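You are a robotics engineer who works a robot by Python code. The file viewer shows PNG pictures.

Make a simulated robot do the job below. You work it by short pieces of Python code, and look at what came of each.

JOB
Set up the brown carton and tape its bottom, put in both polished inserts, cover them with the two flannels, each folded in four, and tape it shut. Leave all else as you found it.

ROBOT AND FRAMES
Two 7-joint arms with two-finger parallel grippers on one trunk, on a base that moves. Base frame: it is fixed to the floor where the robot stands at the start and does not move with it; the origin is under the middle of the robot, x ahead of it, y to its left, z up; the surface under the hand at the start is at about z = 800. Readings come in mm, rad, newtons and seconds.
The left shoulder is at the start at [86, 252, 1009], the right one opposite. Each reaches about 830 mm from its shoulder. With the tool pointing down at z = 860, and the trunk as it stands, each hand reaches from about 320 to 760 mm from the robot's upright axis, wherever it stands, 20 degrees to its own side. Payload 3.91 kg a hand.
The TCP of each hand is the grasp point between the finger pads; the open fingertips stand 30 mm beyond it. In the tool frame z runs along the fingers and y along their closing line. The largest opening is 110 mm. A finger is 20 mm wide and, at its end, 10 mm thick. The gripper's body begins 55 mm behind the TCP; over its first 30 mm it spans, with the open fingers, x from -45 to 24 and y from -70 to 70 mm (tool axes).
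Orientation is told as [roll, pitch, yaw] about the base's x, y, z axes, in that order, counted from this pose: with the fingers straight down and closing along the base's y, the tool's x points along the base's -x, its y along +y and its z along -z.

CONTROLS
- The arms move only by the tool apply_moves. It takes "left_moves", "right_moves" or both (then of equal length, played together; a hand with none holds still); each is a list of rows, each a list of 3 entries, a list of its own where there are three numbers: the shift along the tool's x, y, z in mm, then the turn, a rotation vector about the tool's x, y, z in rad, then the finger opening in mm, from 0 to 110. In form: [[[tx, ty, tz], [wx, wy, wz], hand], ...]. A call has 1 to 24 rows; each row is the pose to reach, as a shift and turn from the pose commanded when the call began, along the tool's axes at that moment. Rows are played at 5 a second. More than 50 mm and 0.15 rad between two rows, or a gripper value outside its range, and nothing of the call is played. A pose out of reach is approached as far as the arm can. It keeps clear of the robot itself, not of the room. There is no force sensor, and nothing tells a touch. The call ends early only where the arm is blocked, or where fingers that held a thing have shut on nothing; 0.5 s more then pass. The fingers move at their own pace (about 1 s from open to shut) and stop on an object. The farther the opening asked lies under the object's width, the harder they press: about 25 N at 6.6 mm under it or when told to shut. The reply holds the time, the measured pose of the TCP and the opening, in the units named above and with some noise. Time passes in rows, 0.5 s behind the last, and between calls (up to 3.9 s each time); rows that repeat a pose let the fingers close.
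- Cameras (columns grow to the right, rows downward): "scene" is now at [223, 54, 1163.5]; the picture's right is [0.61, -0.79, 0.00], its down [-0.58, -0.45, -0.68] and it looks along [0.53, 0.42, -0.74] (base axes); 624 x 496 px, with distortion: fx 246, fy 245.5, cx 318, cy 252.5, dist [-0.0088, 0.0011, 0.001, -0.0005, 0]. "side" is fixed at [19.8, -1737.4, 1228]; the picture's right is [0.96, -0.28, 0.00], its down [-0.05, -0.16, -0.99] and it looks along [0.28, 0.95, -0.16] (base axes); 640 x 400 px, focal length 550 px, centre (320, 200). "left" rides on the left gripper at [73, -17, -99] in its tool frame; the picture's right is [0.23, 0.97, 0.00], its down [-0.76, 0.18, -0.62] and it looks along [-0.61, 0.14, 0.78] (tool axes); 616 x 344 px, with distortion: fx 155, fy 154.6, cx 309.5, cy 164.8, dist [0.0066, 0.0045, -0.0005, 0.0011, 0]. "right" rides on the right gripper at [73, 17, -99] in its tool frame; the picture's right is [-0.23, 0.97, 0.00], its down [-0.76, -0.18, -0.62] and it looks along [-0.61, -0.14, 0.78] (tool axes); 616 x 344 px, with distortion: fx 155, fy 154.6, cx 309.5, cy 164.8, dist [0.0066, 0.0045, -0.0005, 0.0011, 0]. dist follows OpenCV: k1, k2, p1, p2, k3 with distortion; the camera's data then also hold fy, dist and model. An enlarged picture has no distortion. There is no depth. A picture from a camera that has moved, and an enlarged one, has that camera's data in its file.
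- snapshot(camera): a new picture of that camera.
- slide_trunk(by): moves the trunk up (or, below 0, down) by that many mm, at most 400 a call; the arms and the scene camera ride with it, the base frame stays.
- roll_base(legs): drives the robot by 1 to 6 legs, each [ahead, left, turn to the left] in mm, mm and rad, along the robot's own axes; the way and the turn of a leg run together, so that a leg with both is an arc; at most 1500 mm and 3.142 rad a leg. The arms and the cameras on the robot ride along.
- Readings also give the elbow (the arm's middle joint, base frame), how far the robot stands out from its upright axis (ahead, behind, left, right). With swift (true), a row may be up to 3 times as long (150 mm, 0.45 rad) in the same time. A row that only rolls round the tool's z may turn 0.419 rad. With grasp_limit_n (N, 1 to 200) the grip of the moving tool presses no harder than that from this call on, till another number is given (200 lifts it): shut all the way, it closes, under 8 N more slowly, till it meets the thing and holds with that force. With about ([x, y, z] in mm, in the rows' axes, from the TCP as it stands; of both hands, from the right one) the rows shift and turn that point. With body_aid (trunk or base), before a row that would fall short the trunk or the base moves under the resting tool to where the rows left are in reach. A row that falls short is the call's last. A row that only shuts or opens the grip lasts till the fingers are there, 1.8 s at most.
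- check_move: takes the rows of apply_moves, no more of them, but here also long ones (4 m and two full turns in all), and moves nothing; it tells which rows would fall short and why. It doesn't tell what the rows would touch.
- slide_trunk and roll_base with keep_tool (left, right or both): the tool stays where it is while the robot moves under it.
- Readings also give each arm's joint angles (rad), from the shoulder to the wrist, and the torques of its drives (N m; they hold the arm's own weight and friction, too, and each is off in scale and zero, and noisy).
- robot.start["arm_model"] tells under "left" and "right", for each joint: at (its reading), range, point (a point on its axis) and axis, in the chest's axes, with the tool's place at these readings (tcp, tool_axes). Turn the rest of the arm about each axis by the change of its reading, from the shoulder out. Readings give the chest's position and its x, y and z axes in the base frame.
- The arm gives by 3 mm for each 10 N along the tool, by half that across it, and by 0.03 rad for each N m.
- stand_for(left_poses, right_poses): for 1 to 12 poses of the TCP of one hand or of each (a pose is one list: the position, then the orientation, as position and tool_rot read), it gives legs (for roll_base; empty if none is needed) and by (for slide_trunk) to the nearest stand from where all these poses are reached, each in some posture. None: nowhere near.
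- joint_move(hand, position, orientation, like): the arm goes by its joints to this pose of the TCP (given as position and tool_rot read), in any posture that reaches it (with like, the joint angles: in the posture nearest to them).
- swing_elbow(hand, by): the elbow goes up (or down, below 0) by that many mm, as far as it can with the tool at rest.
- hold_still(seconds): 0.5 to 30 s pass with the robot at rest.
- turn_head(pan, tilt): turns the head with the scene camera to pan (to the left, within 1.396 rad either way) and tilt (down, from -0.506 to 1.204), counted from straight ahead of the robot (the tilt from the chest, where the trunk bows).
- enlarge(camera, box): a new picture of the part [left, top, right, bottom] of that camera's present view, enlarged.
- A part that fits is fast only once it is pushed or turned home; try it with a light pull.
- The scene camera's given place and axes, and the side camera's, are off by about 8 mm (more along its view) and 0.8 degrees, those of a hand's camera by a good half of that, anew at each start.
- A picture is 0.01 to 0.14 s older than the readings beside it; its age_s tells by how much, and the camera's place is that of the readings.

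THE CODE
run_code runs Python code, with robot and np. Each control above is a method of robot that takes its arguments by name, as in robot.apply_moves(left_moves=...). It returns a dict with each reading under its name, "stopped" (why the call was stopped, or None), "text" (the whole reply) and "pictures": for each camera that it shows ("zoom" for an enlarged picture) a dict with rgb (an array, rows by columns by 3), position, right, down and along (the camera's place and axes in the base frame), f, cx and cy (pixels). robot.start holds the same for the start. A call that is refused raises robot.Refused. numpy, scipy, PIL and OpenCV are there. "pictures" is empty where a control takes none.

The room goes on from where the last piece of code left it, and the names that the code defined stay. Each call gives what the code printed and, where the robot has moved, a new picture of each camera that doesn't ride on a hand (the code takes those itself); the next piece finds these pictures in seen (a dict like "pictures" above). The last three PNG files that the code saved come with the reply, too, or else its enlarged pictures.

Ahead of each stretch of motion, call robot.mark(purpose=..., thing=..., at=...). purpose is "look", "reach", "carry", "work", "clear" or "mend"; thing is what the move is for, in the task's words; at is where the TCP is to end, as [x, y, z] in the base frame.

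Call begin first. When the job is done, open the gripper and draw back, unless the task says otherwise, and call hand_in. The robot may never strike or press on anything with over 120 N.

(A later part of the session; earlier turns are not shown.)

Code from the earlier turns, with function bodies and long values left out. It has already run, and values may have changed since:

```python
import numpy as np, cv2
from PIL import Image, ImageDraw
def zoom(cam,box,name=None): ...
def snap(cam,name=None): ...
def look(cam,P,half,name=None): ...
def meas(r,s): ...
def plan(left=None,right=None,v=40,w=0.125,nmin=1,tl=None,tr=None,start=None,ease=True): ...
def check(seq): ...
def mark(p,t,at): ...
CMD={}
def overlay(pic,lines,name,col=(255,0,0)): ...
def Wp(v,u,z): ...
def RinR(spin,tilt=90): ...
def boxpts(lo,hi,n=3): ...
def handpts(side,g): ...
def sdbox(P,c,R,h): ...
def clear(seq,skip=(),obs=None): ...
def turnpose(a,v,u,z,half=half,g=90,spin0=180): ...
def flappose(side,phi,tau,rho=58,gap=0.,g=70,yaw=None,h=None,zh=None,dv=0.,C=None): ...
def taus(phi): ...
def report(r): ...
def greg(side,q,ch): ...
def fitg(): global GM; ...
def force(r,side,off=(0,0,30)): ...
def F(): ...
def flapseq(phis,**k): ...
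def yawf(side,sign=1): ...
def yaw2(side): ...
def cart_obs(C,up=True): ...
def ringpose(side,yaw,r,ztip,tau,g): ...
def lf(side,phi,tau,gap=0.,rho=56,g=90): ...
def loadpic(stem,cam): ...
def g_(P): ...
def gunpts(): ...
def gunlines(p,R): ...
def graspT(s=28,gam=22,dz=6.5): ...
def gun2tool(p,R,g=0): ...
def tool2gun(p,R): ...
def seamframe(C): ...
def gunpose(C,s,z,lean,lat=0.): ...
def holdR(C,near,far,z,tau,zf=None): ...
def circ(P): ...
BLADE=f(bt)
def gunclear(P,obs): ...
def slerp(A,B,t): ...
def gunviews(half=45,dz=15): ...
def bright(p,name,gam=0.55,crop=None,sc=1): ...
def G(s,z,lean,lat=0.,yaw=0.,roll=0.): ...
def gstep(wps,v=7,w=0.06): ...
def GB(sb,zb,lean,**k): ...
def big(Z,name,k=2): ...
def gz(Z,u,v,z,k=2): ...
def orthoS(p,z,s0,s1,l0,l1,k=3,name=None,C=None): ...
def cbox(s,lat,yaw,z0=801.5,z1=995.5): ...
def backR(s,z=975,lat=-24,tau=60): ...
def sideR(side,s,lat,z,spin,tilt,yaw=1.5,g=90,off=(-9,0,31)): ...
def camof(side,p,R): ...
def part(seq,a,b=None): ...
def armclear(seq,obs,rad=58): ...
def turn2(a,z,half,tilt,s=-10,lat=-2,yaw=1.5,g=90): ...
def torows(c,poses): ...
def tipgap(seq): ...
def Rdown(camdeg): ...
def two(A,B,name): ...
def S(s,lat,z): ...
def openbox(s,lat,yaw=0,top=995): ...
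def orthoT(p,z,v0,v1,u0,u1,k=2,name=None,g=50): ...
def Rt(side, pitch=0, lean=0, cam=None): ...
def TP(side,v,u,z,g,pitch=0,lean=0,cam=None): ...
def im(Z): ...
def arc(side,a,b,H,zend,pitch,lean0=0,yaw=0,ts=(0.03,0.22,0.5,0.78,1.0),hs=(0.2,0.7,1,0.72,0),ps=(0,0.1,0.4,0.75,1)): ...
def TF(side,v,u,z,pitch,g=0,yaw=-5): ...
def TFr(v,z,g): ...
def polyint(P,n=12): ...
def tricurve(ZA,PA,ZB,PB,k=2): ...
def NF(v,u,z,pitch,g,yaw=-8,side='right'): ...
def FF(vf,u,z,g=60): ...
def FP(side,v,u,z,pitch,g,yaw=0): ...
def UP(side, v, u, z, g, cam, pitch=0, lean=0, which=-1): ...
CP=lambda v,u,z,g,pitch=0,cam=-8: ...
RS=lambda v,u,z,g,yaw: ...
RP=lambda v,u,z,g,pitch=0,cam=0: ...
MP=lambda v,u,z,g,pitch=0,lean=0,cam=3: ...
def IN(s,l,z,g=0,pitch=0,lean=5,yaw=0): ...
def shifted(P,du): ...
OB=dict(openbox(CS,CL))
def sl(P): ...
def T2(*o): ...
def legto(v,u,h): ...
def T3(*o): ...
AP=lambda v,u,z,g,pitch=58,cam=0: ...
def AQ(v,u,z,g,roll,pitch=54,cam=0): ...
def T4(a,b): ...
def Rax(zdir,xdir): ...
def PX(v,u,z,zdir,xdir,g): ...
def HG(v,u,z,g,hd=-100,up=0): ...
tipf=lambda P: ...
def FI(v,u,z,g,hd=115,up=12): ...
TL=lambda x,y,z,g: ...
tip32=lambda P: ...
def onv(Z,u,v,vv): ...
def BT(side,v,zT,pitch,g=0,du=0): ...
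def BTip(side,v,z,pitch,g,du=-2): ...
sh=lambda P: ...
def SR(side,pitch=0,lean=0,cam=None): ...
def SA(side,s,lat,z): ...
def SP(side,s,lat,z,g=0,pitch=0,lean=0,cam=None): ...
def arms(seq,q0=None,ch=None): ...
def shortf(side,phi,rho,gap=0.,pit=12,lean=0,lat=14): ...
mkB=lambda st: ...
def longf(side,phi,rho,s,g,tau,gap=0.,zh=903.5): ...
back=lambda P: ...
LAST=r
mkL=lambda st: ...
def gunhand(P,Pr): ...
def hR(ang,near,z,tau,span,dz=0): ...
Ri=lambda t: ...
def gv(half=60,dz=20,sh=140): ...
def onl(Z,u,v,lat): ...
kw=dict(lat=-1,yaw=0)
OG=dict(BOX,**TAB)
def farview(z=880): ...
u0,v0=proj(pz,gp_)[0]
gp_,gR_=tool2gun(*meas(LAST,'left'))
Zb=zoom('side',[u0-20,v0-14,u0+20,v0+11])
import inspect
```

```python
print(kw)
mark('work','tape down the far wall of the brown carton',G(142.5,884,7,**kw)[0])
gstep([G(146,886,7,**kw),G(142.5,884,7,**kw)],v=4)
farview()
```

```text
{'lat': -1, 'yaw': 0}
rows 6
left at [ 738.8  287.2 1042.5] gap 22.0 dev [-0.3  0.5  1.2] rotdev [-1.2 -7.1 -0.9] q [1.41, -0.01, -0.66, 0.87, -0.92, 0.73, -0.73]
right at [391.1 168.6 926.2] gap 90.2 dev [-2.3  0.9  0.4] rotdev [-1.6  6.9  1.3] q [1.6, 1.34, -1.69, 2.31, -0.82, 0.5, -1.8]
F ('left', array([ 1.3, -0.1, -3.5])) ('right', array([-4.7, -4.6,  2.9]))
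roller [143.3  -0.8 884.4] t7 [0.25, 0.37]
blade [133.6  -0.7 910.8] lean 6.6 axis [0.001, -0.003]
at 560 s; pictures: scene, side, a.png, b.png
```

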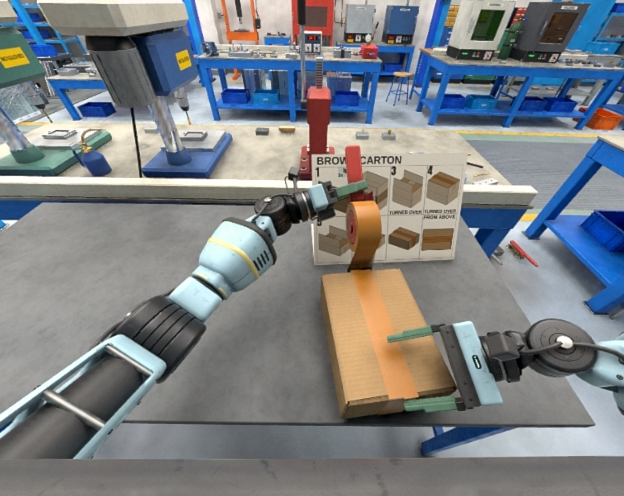

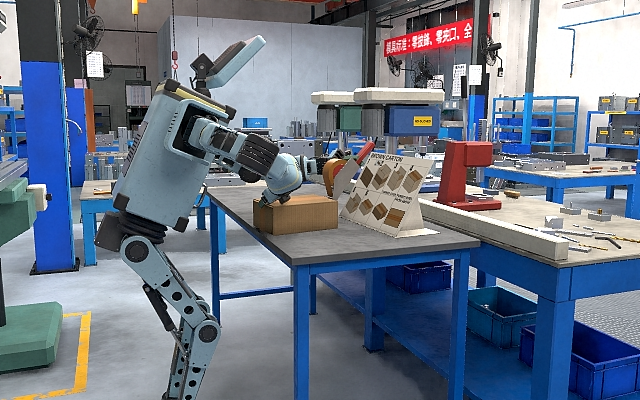

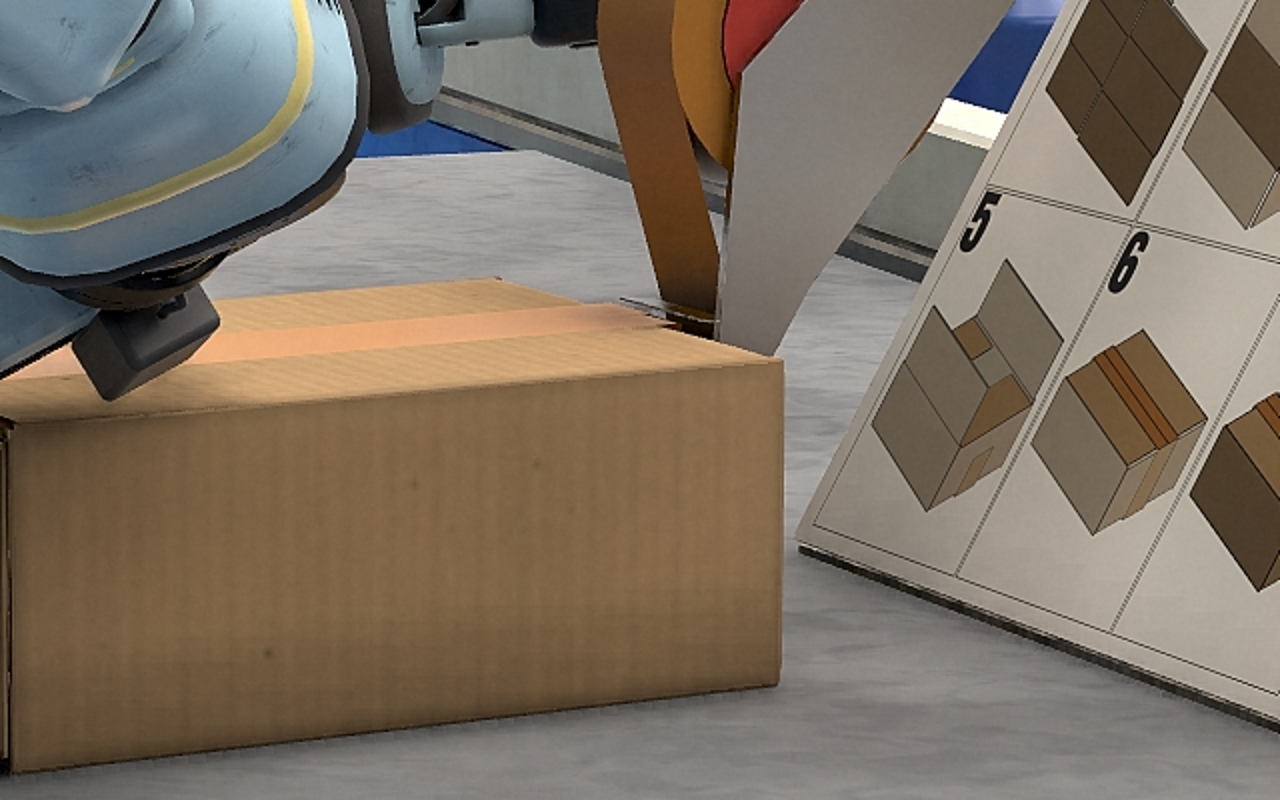

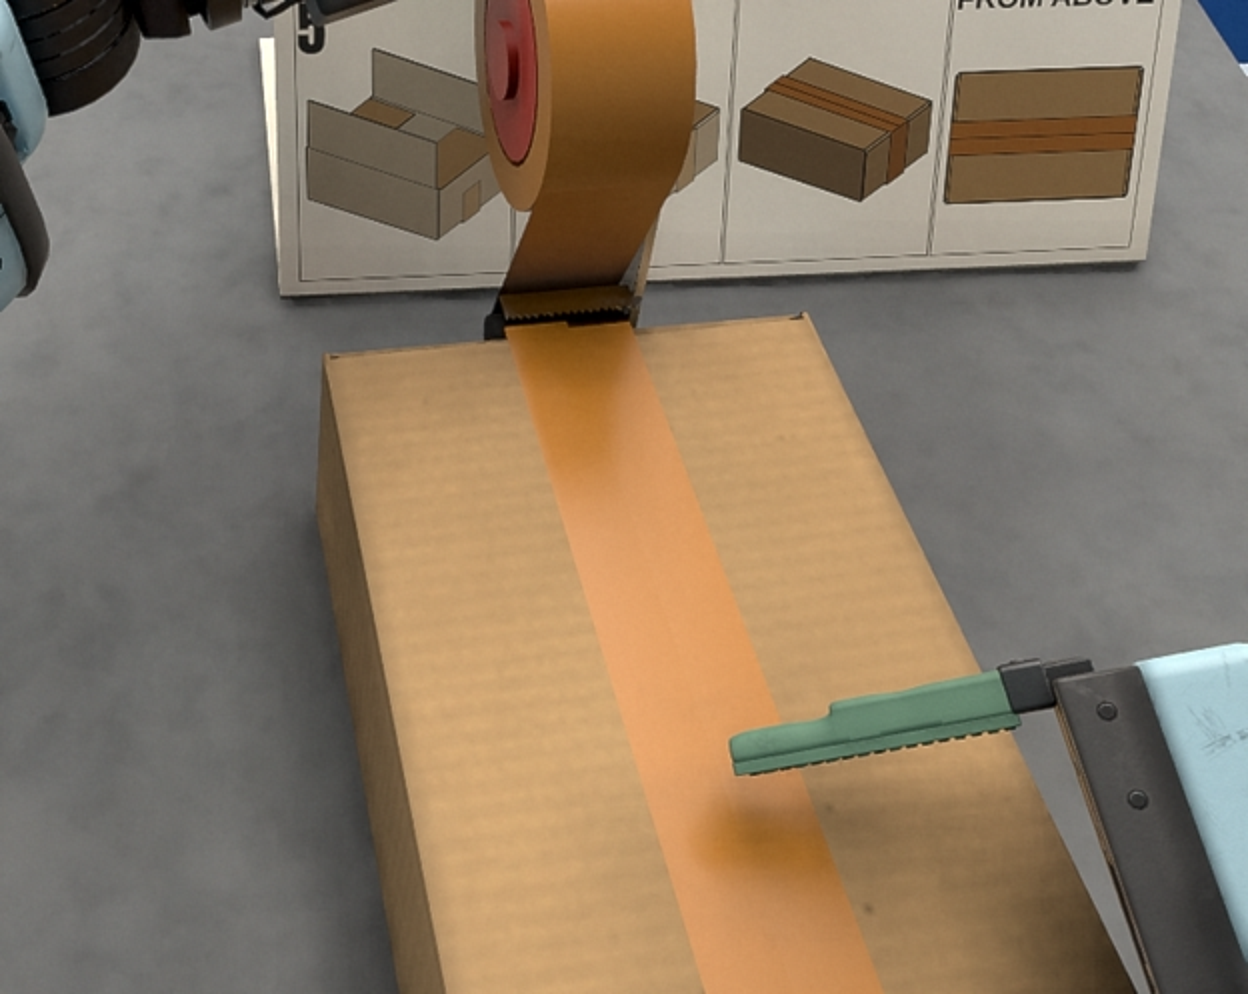

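```python
mark('work','tape down the far wall of the brown carton',G(141,872,9.5,**kw)[0])
gstep([G(142,882,9.5,**kw),G(141,872,9.5,**kw)],v=3.5)
farview()
```

```text
rows 7
left at [ 743.8  288.6 1025.2] gap 22.0 dev [-0.4  0.7  1.5] rotdev [  2.8 -14.   -0.4] q [1.41, -0.03, -0.65, 0.79, -0.9, 0.77, -0.76]
right at [391.1 168.6 926.1] gap 90.2 dev [-2.3  0.9  0.3] rotdev [-0.8  8.8  2.1] q [1.6, 1.34, -1.69, 2.31, -0.82, 0.5, -1.8]
F ('left', array([ 2.9,  0.5, -3.3])) ('right', array([-4.3, -4.1,  2.8]))
roller [142.9  -0.3 871.6] t7 [0.76, 0.52]
blade [134.1  -0.3 898.3] lean 8.7 axis [0.0, -0.001]
at 561 s; pictures: scene, side, a.png, b.png
```

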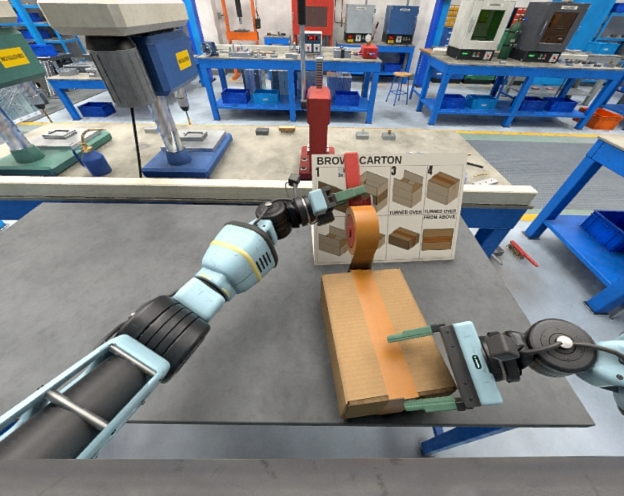

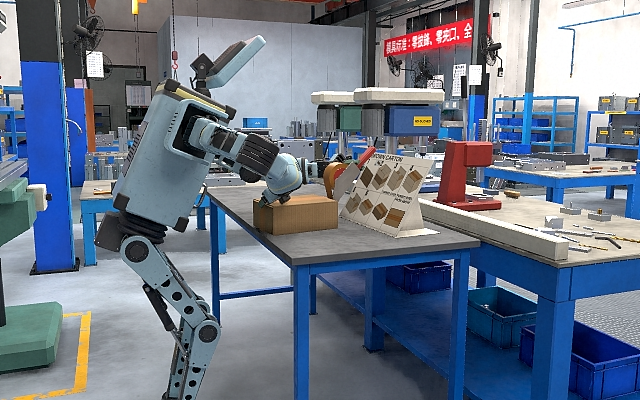

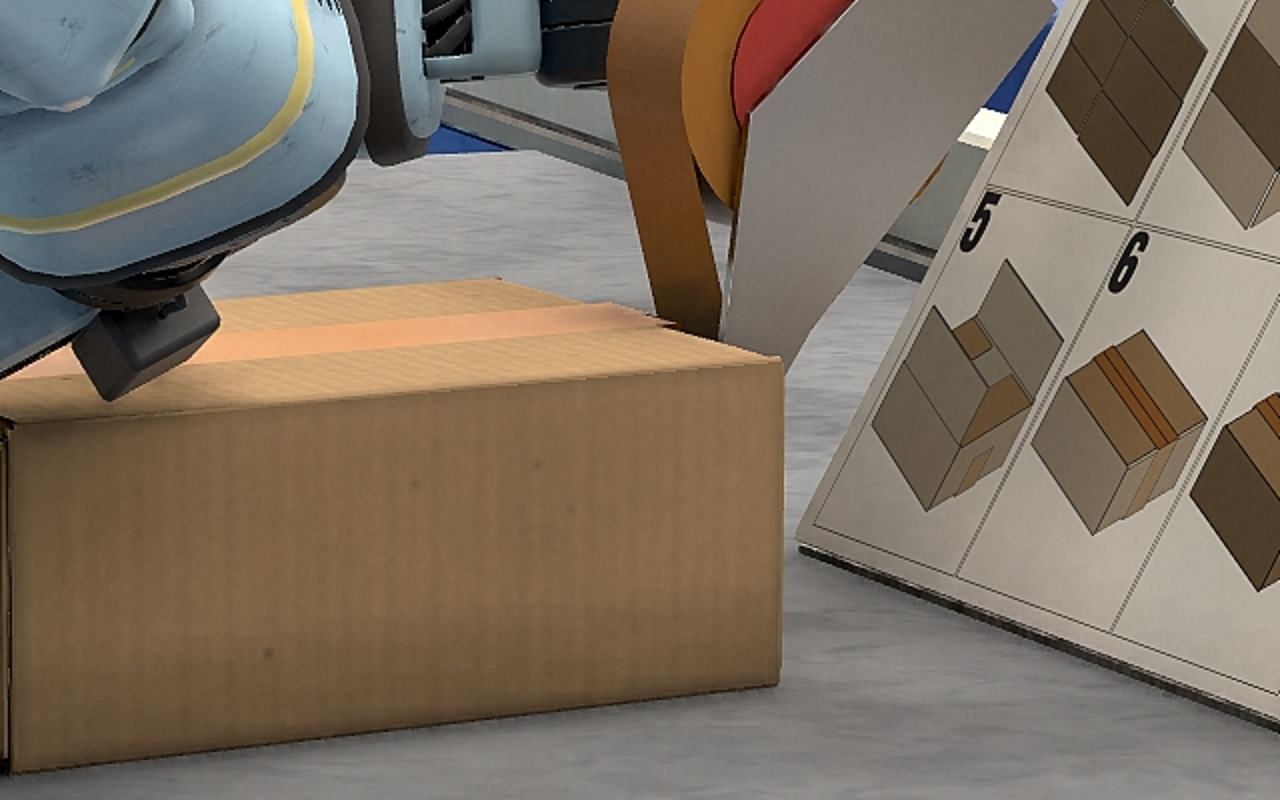

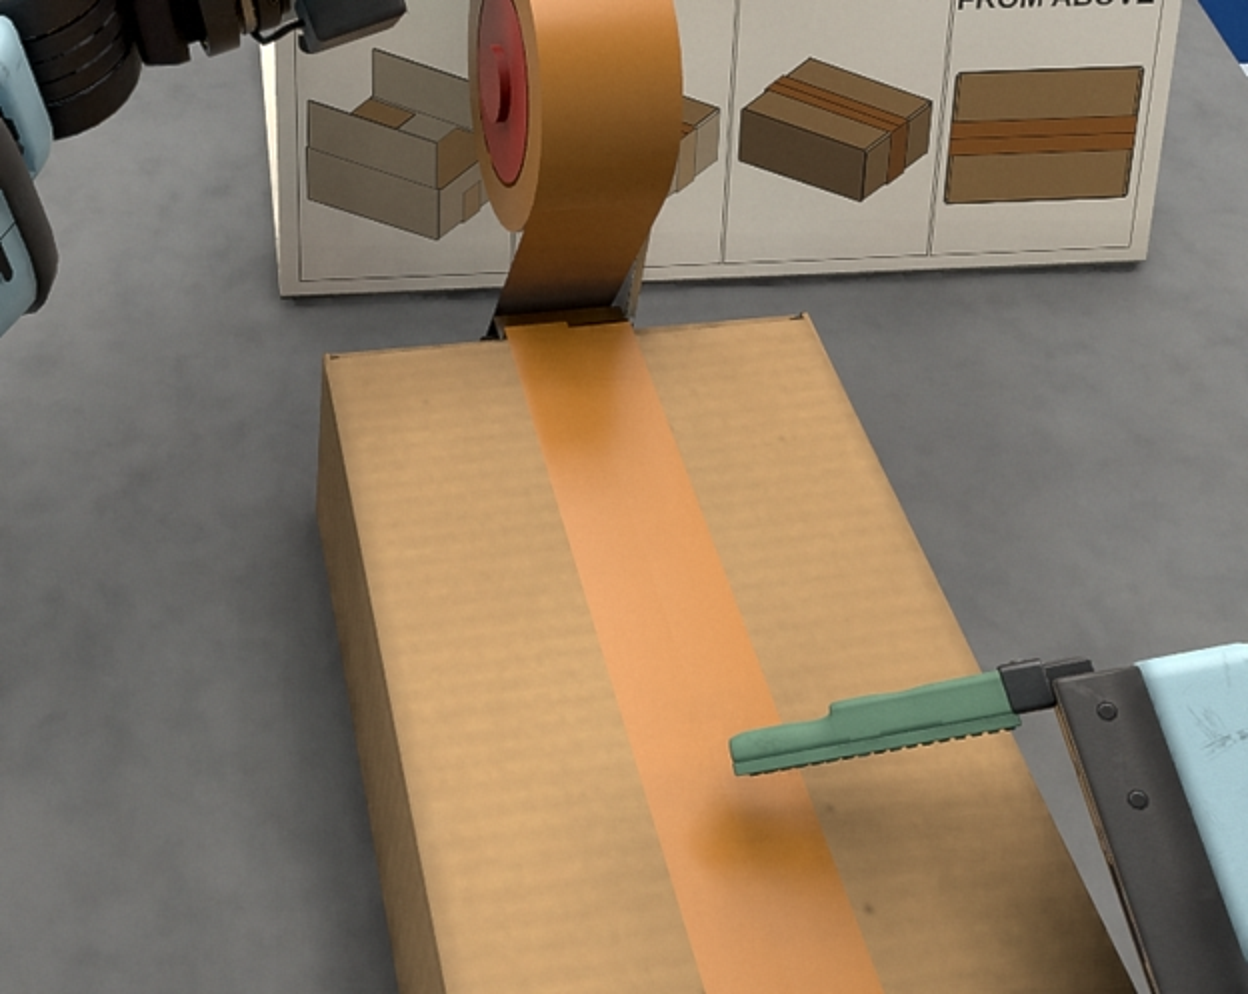

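```python
print('clear',gunclear([G(139,849,9.5,**kw),G(139,860,9.5,**kw)],[OB['board']] if not isinstance(OB['board'],dict) else OB['board']) if False else '')
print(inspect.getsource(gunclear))
print(type(OB['board']), type(OG))
```

```text
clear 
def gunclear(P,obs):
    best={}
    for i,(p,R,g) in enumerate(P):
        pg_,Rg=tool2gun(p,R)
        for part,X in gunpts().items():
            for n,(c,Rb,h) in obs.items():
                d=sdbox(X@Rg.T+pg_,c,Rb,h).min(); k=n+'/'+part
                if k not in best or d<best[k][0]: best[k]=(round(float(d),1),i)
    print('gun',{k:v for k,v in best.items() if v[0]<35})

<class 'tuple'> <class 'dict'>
at 561 s; pictures: none, as the robot has not moved
```

```python
gunclear([G(139.5,848,9.5,**kw),G(139.5,860,9.5,**kw)],{'board':OB['board']})
gunclear([GB(121,875,-1.5,**kw)],OG)
mark('work','tape down the far wall of the brown carton',G(139.5,849,9.5,**kw)[0])
gstep([G(139.5,866,9.5,**kw),G(139.5,849,9.5,**kw)],v=4)
farview()
```

```text
gun {}
gun {'box/roller': (-12.1, 0), 'box/roll': (13.5, 0), 'box/blade': (-13.5, 0)}
rows 7
left at [ 742.2  288.5 1001.9] gap 22.2 dev [-0.6  0.9  1.2] rotdev [  2.1 -15.7   0.3] q [1.39, -0.05, -0.63, 0.74, -0.88, 0.8, -0.83]
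right at [391.1 168.6 926.1] gap 90.2 dev [-2.3  0.9  0.3] rotdev [-0.8  8.8  2.1] q [1.6, 1.34, -1.69, 2.31, -0.82, 0.5, -1.8]
F ('left', array([ 2.7,  0.2, -3.9])) ('right', array([-3.9, -3.6,  3.1]))
roller [141.6  -0.3 848.1] t7 [0.79, 0.61]
blade [132.8  -0.2 874.8] lean 8.6 axis [-0.0, -0.002]
at 563 s; pictures: scene, side, a.png, b.png
```

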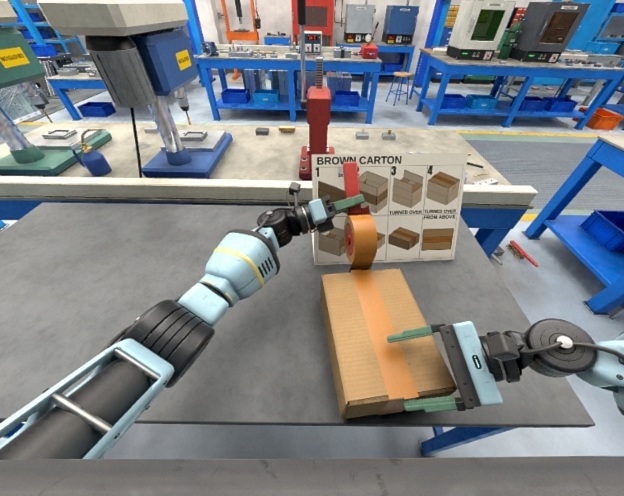

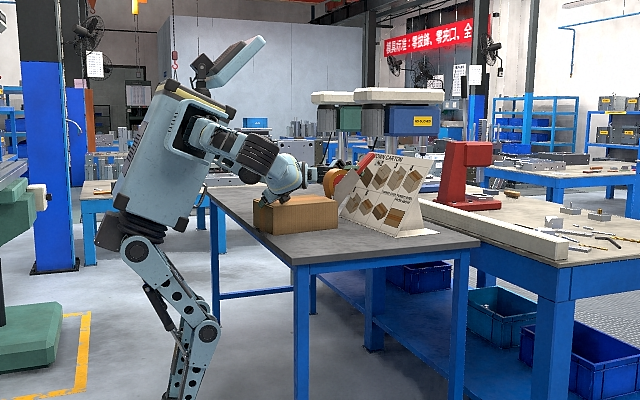

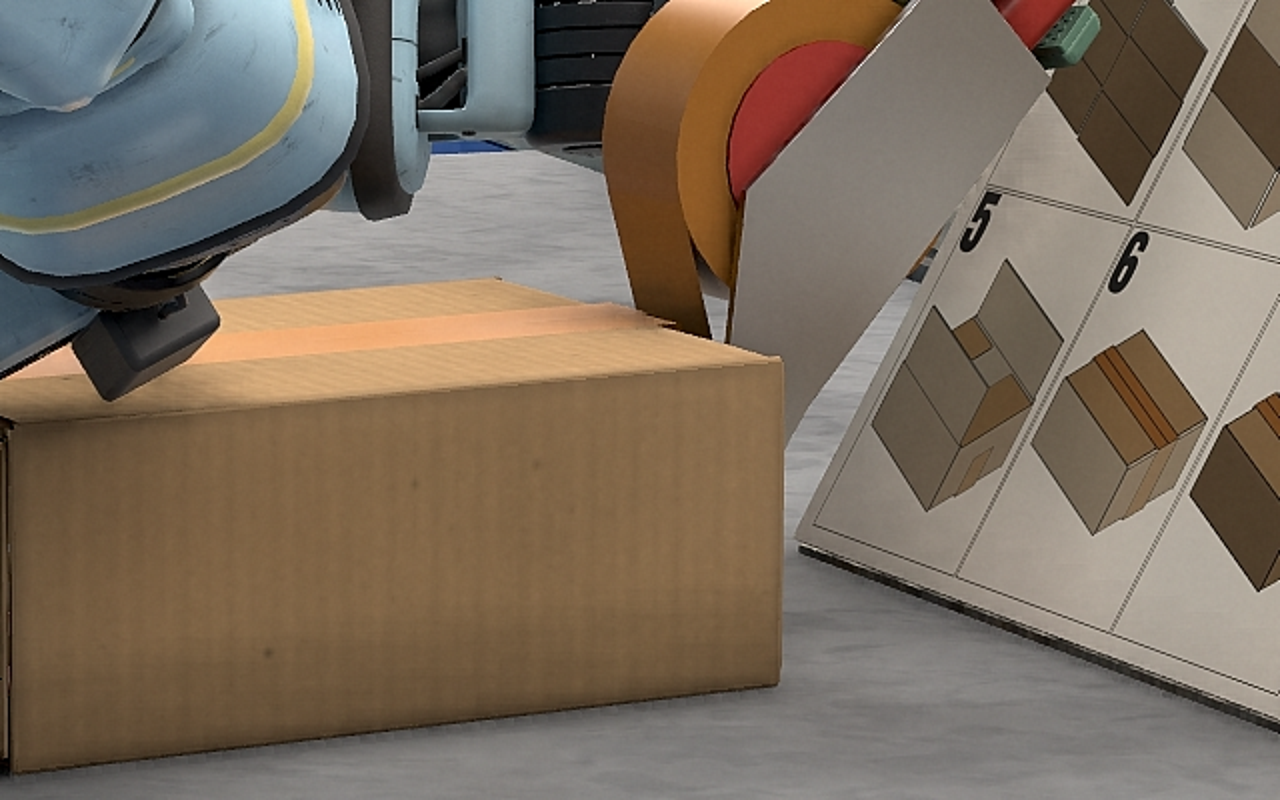

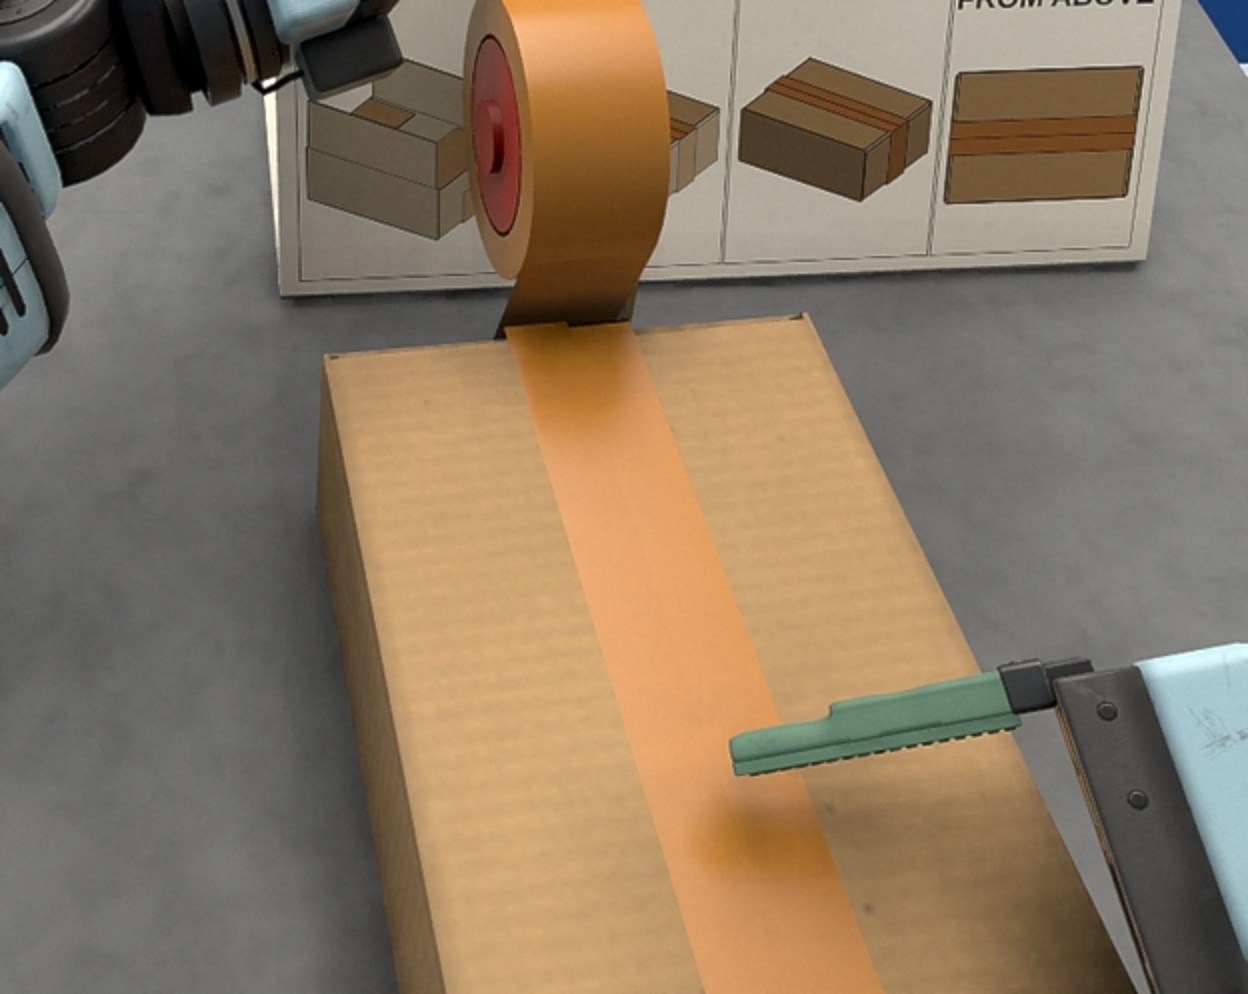

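```python
Zl=snap('left'); print(sl(np.array(Zl['position'])))
Image.fromarray(Zl['rgb']).resize((1232,688),Image.BICUBIC).save('a.png')
Z=look('left',S(135,0,870),45); big(Z,'b.png')
```

```text
[ 312.5  116.3 1015.4]
at 563 s; pictures: a.png, b.png
```

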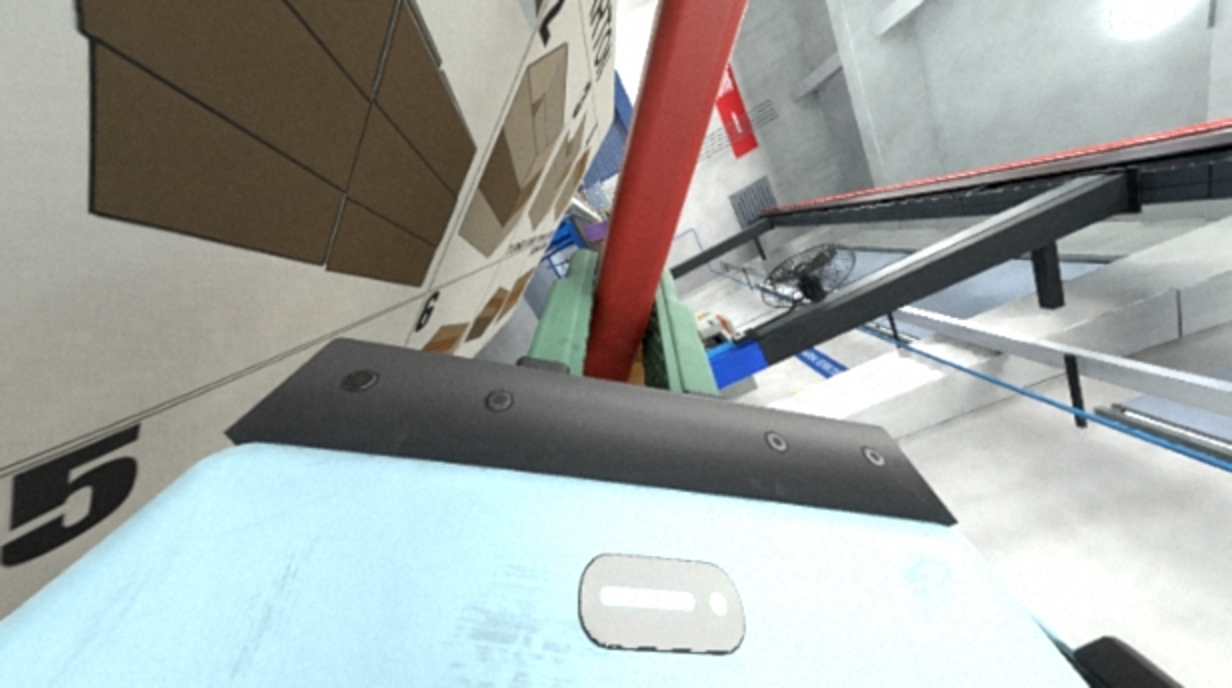

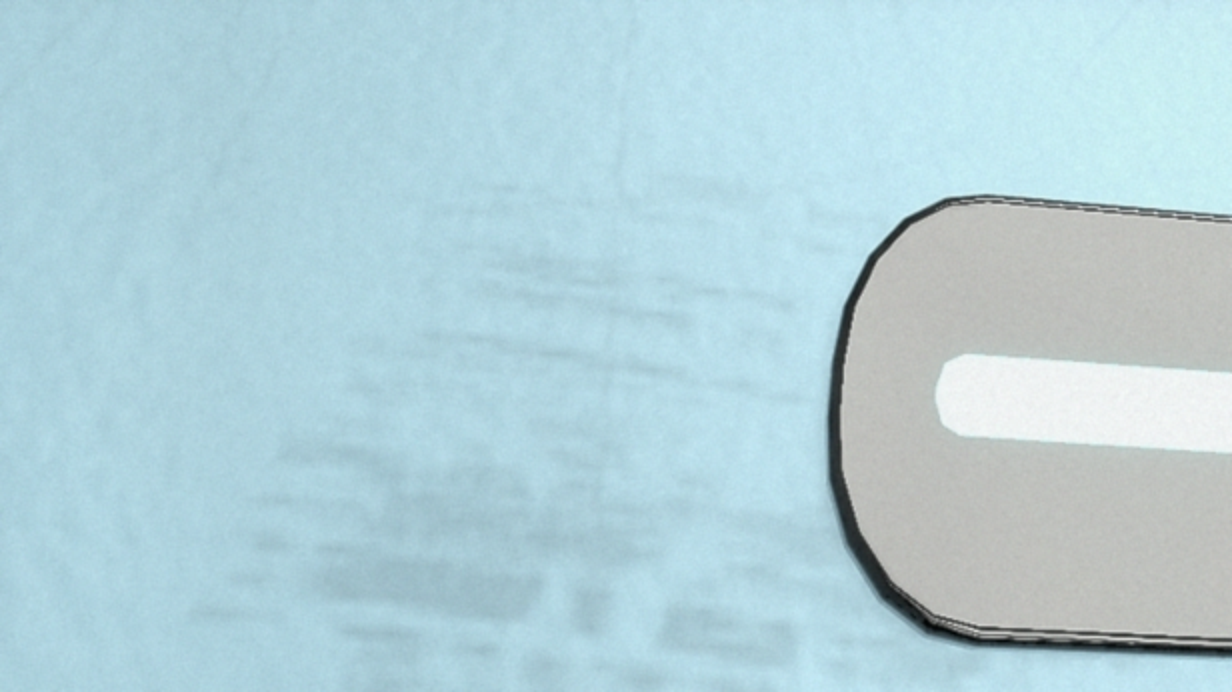

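```python
for zb in (875,870,866):
    print(zb); gunclear([GB(125,zb,-2.5,**kw)],OG)
seq=plan(left=[G(138,841,9,**kw),GB(128,867.5,3,**kw),GB(121,867.5,-1.5,**kw)],v=4,w=0.04); seq['right']=[CMD['right']]*len(seq['left'])
clear(seq,obs=OG); armclear(seq,OG,45); arms(seq)
print(BLADE)
```

```text
875
gun {'box/roller': (-7.7, 0), 'box/roll': (14.4, 0), 'box/blade': (-9.5, 0)}
870
gun {'box/roller': (-7.7, 0), 'table/roller': (32.0, 0), 'box/roll': (9.7, 0), 'box/blade': (-9.5, 0)}
866
gun {'box/roller': (-7.7, 0), 'table/roller': (28.0, 0), 'box/roll': (6.4, 0), 'box/blade': (-9.5, 0)}
left {'board/body': (18, 1), 'board/cam': (35, 1)}
right {'box/f': (2, 0), 'box/body': (10, 0)}
hand-hand 225 13
left arm {}
right arm {}
arm-arm (229, 13, 'hand', 'hand')
[ 25.1 -12.7   0. ]
at 563 s; pictures: none, as the robot has not moved
```

```python
mark('work','cut the tape with the tape gun blade',GB(121,870,-1.5,**kw)[0])
gstep([G(138,843,7.5,**kw),GB(126.5,869.5,3,**kw),GB(121,870,-1.5,**kw)],v=4,w=0.04)
farview()
```

```text
rows 12
left at [ 709.4  280.7 1024.1] gap 23.5 dev [2.1 1.8 4.9] rotdev [  6.4 -14.4   1.7] q [1.31, 0.02, -0.66, 1.01, -0.95, 0.72, -0.88]
right at [391.2 168.6 926.1] gap 90.2 dev [-2.2  0.9  0.3] rotdev [-1.7  9.5  1.8] q [1.6, 1.34, -1.69, 2.31, -0.82, 0.5, -1.8]
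F ('left', array([7.3, 0.7, 2.4])) ('right', array([-4.9, -4.1,  3.7]))
roller [139.5   0.5 848.6] t7 [1.54, 0.64]
blade [125.8   0.5 873.1] lean -2.4 axis [-0.002, 0.003]
at 566 s; pictures: scene, side, a.png, b.png
```

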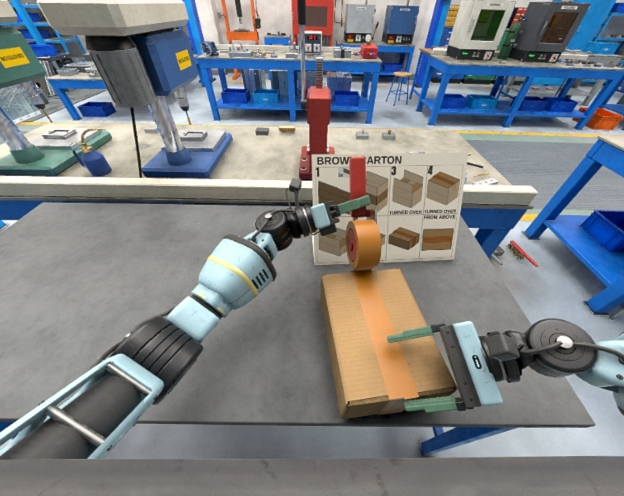

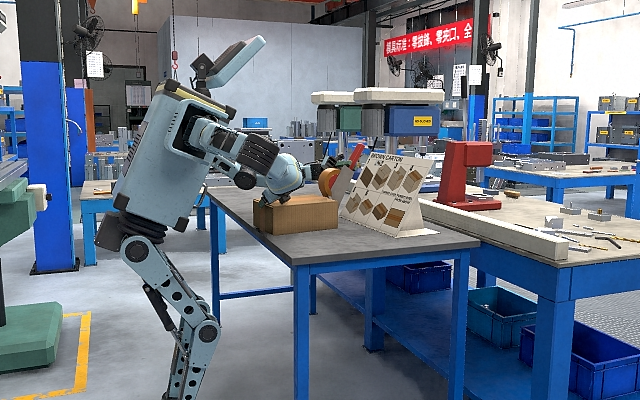

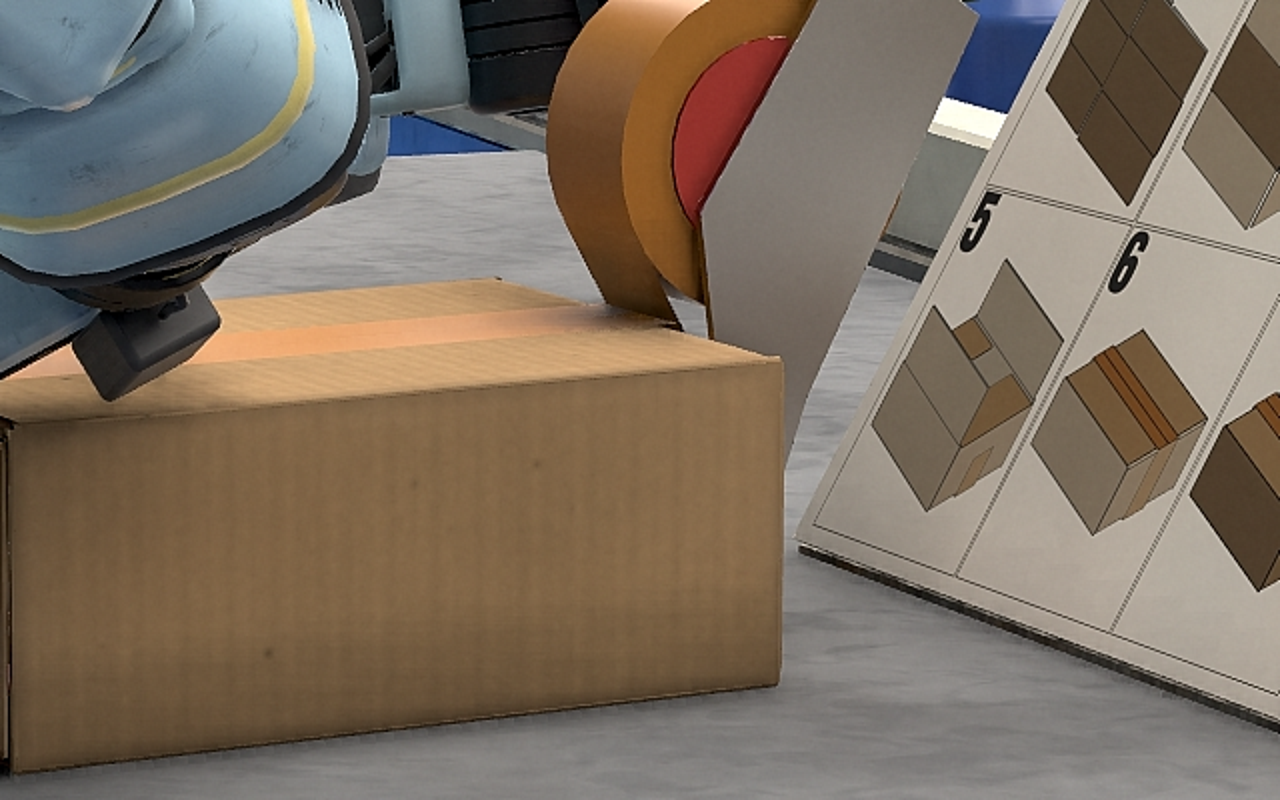

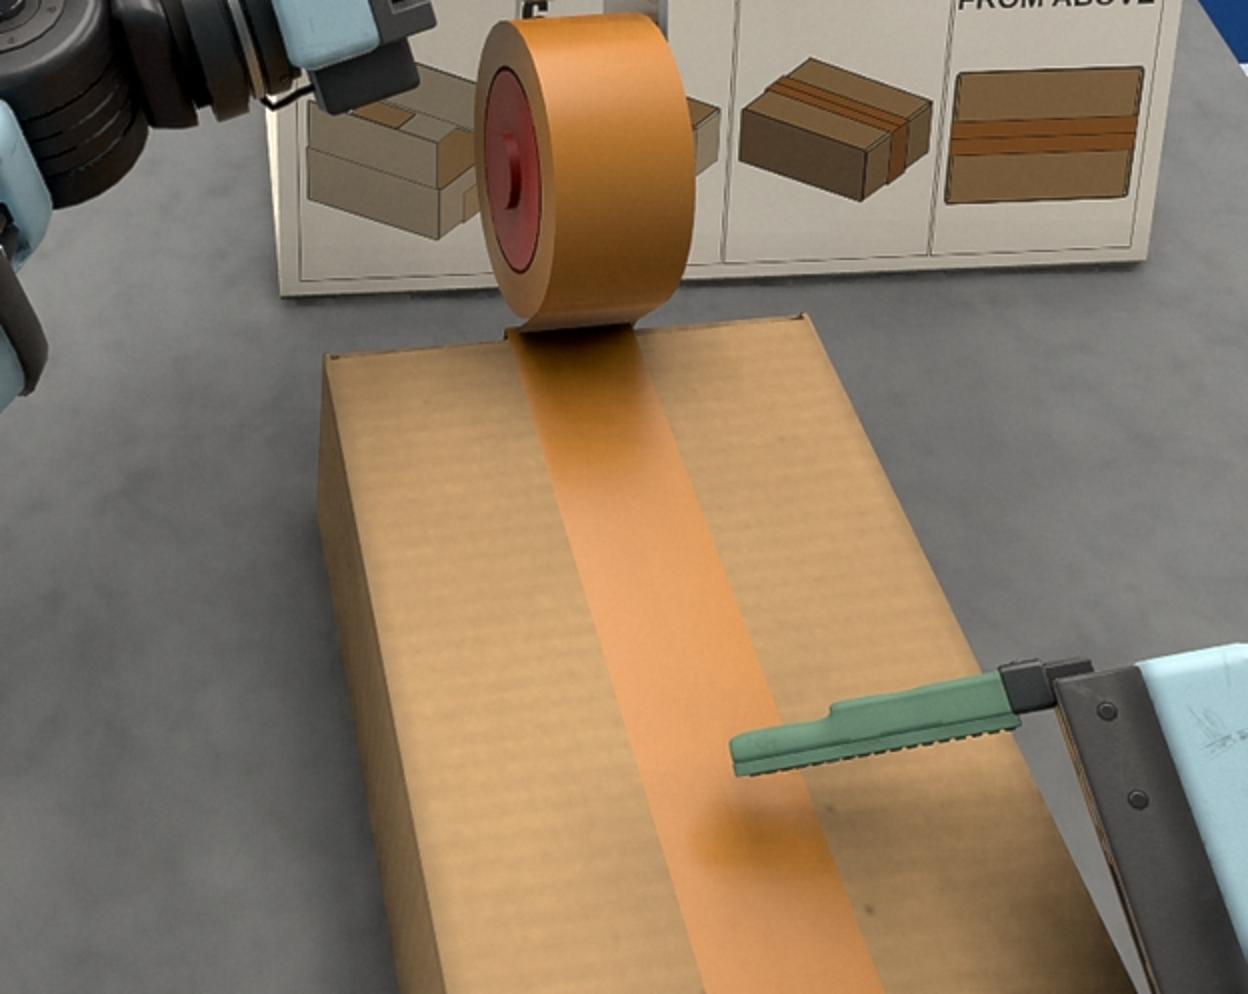

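```python
Z=look('side',S(135,0,915),14); big(Z,'a.png')
gp_,gR_=tool2gun(*meas(LAST,'left'))
Zb=look('side',S(150,0,930),50); overlay(Zb,gunlines(gp_,gR_),'b.png'); Image.open('b.png').resize((1280,800),Image.BICUBIC).save('b.png')
Zr=look('right',S(135,0,930),40); big(Zr,'c.png')
```

```text
at 566 s; pictures: a.png, b.png, c.png
```

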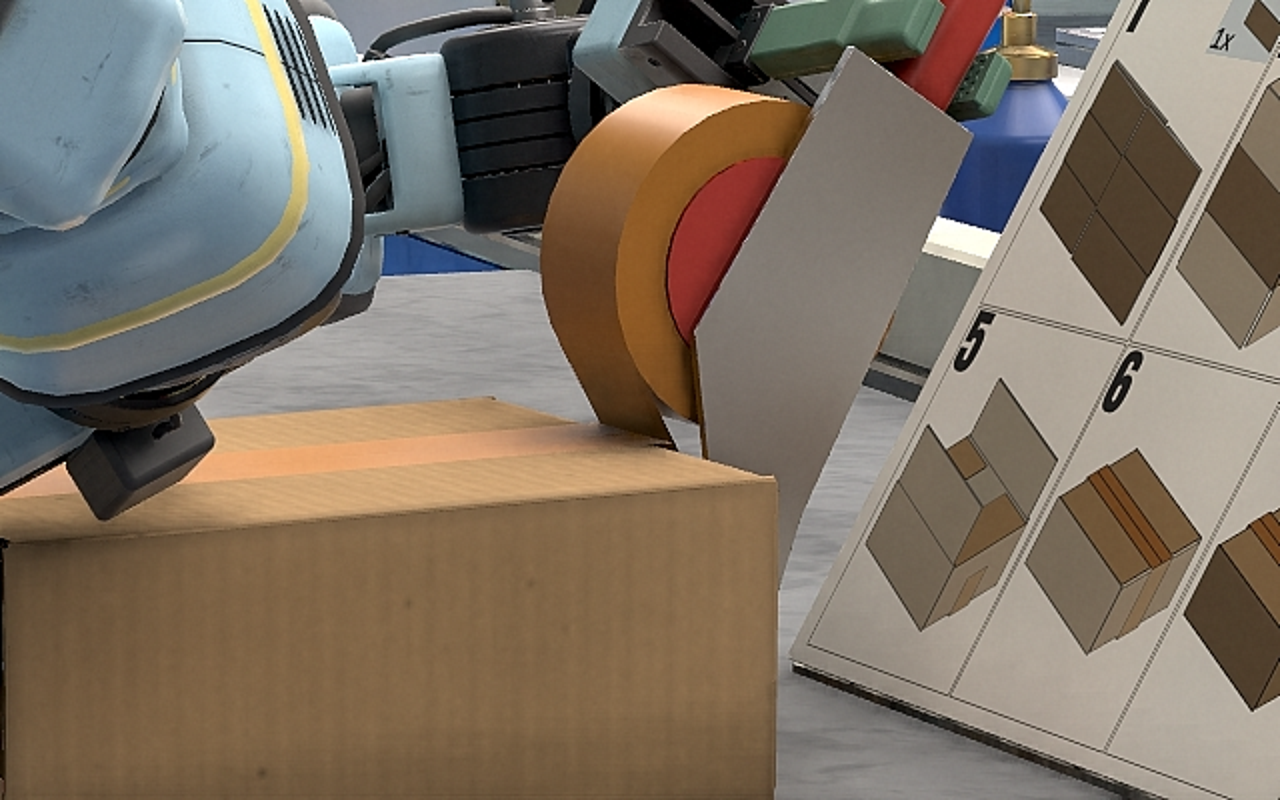

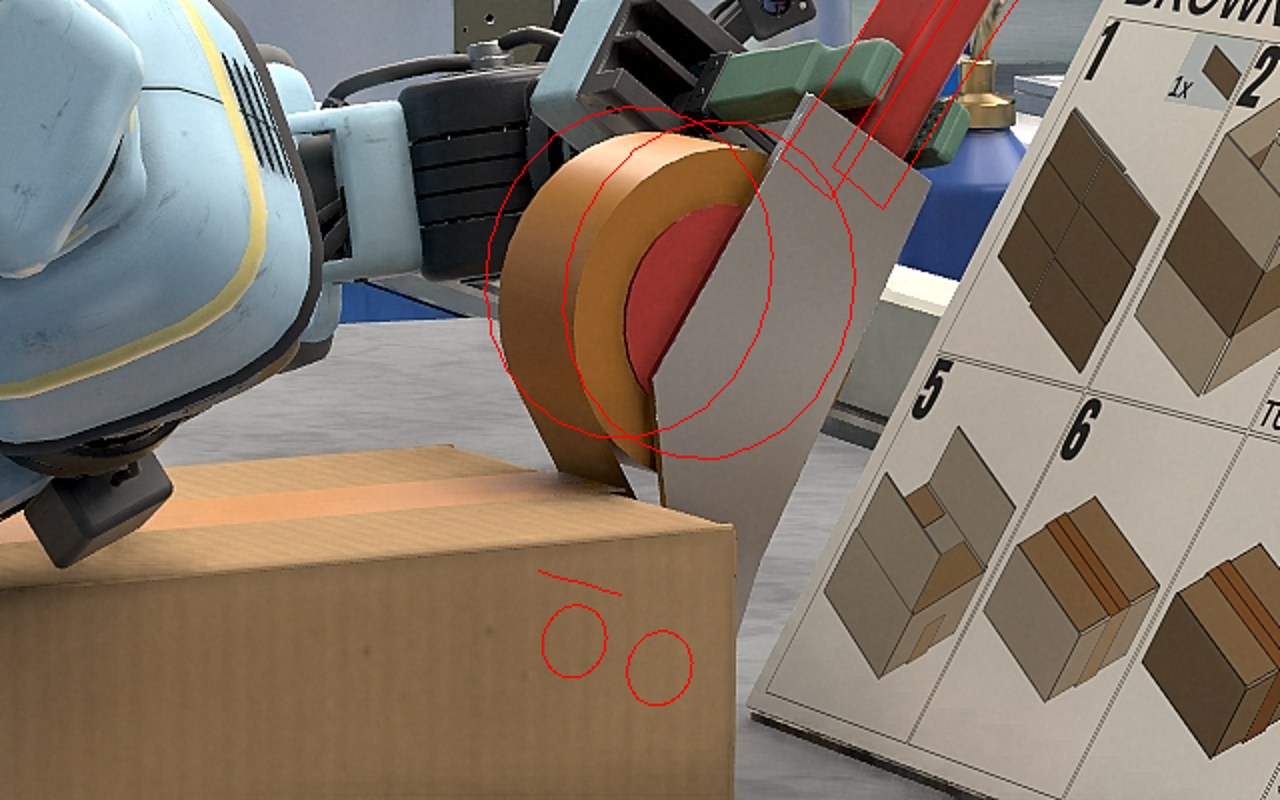

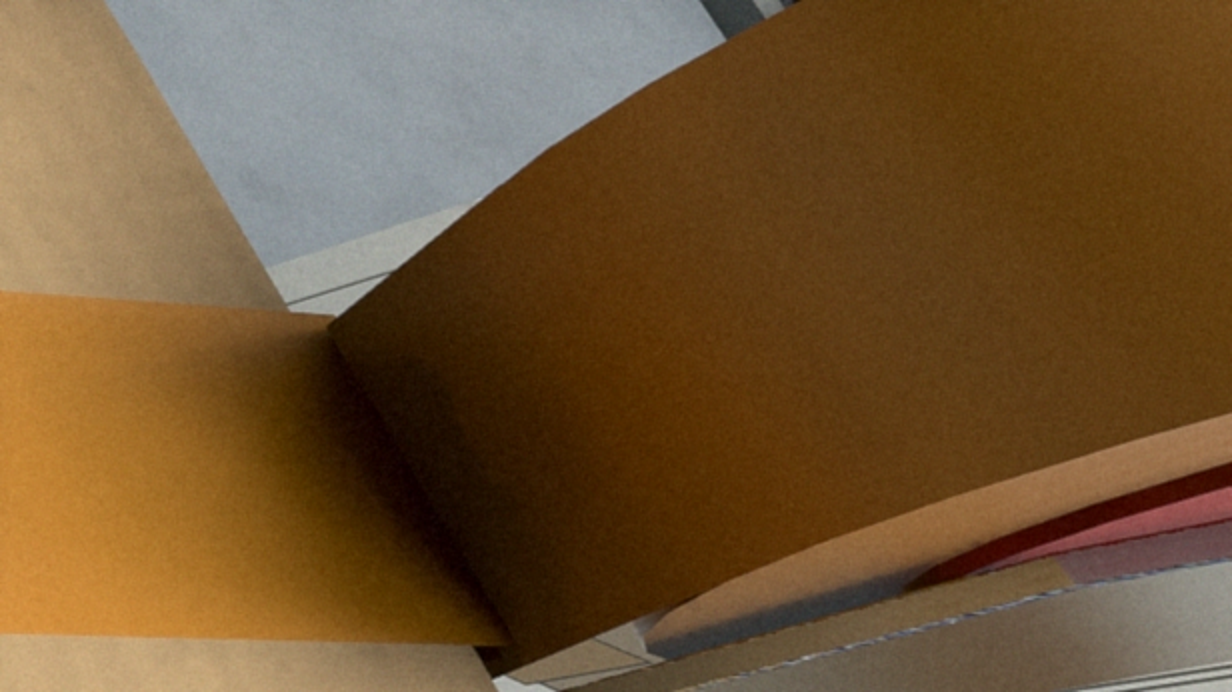

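```python
wps=[GB(134,872,-2,**kw),GB(158,884,-4,**kw)]
seq=plan(left=wps,v=8,w=0.05); seq['right']=[CMD['right']]*len(seq['left'])
clear(seq,obs=OG); gunclear(seq['left'][3:],OG); check(seq)
mark('clear','tape gun off the brown carton',wps[-1][0])
gstep(wps,v=8,w=0.05)
farview()
```

```text
left {}
right {'box/f': (2, 0), 'box/body': (10, 0)}
hand-hand 230 0
gun {'box/roller': (16.3, 0), 'box/roll': (28.2, 0), 'box/blade': (14.3, 0)}
left 6 every row is in reach
right 6 every row is in reach
rows 6
left at [ 735.7  285.9 1038.6] gap 22.0 dev [-1.1 -0.2  0.6] rotdev [ 2.3 -3.8 -5.1] q [1.41, -0.04, -0.61, 0.81, -0.91, 0.82, -0.97]
right at [391.  168.5 926.2] gap 90.2 dev [-2.4  0.8  0.4] rotdev [-1.6  6.9  1.3] q [1.6, 1.34, -1.69, 2.31, -0.82, 0.5, -1.8]
F ('left', array([ 0.3, -0.3, -4.9])) ('right', array([-4.5, -4. ,  3.1]))
roller [172.   -0.3 860. ] t7 [0.17, 0.1]
blade [157.5  -0.2 884.1] lean -4.2 axis [0.005, 0.001]
at 567 s; pictures: scene, side, a.png, b.png
```

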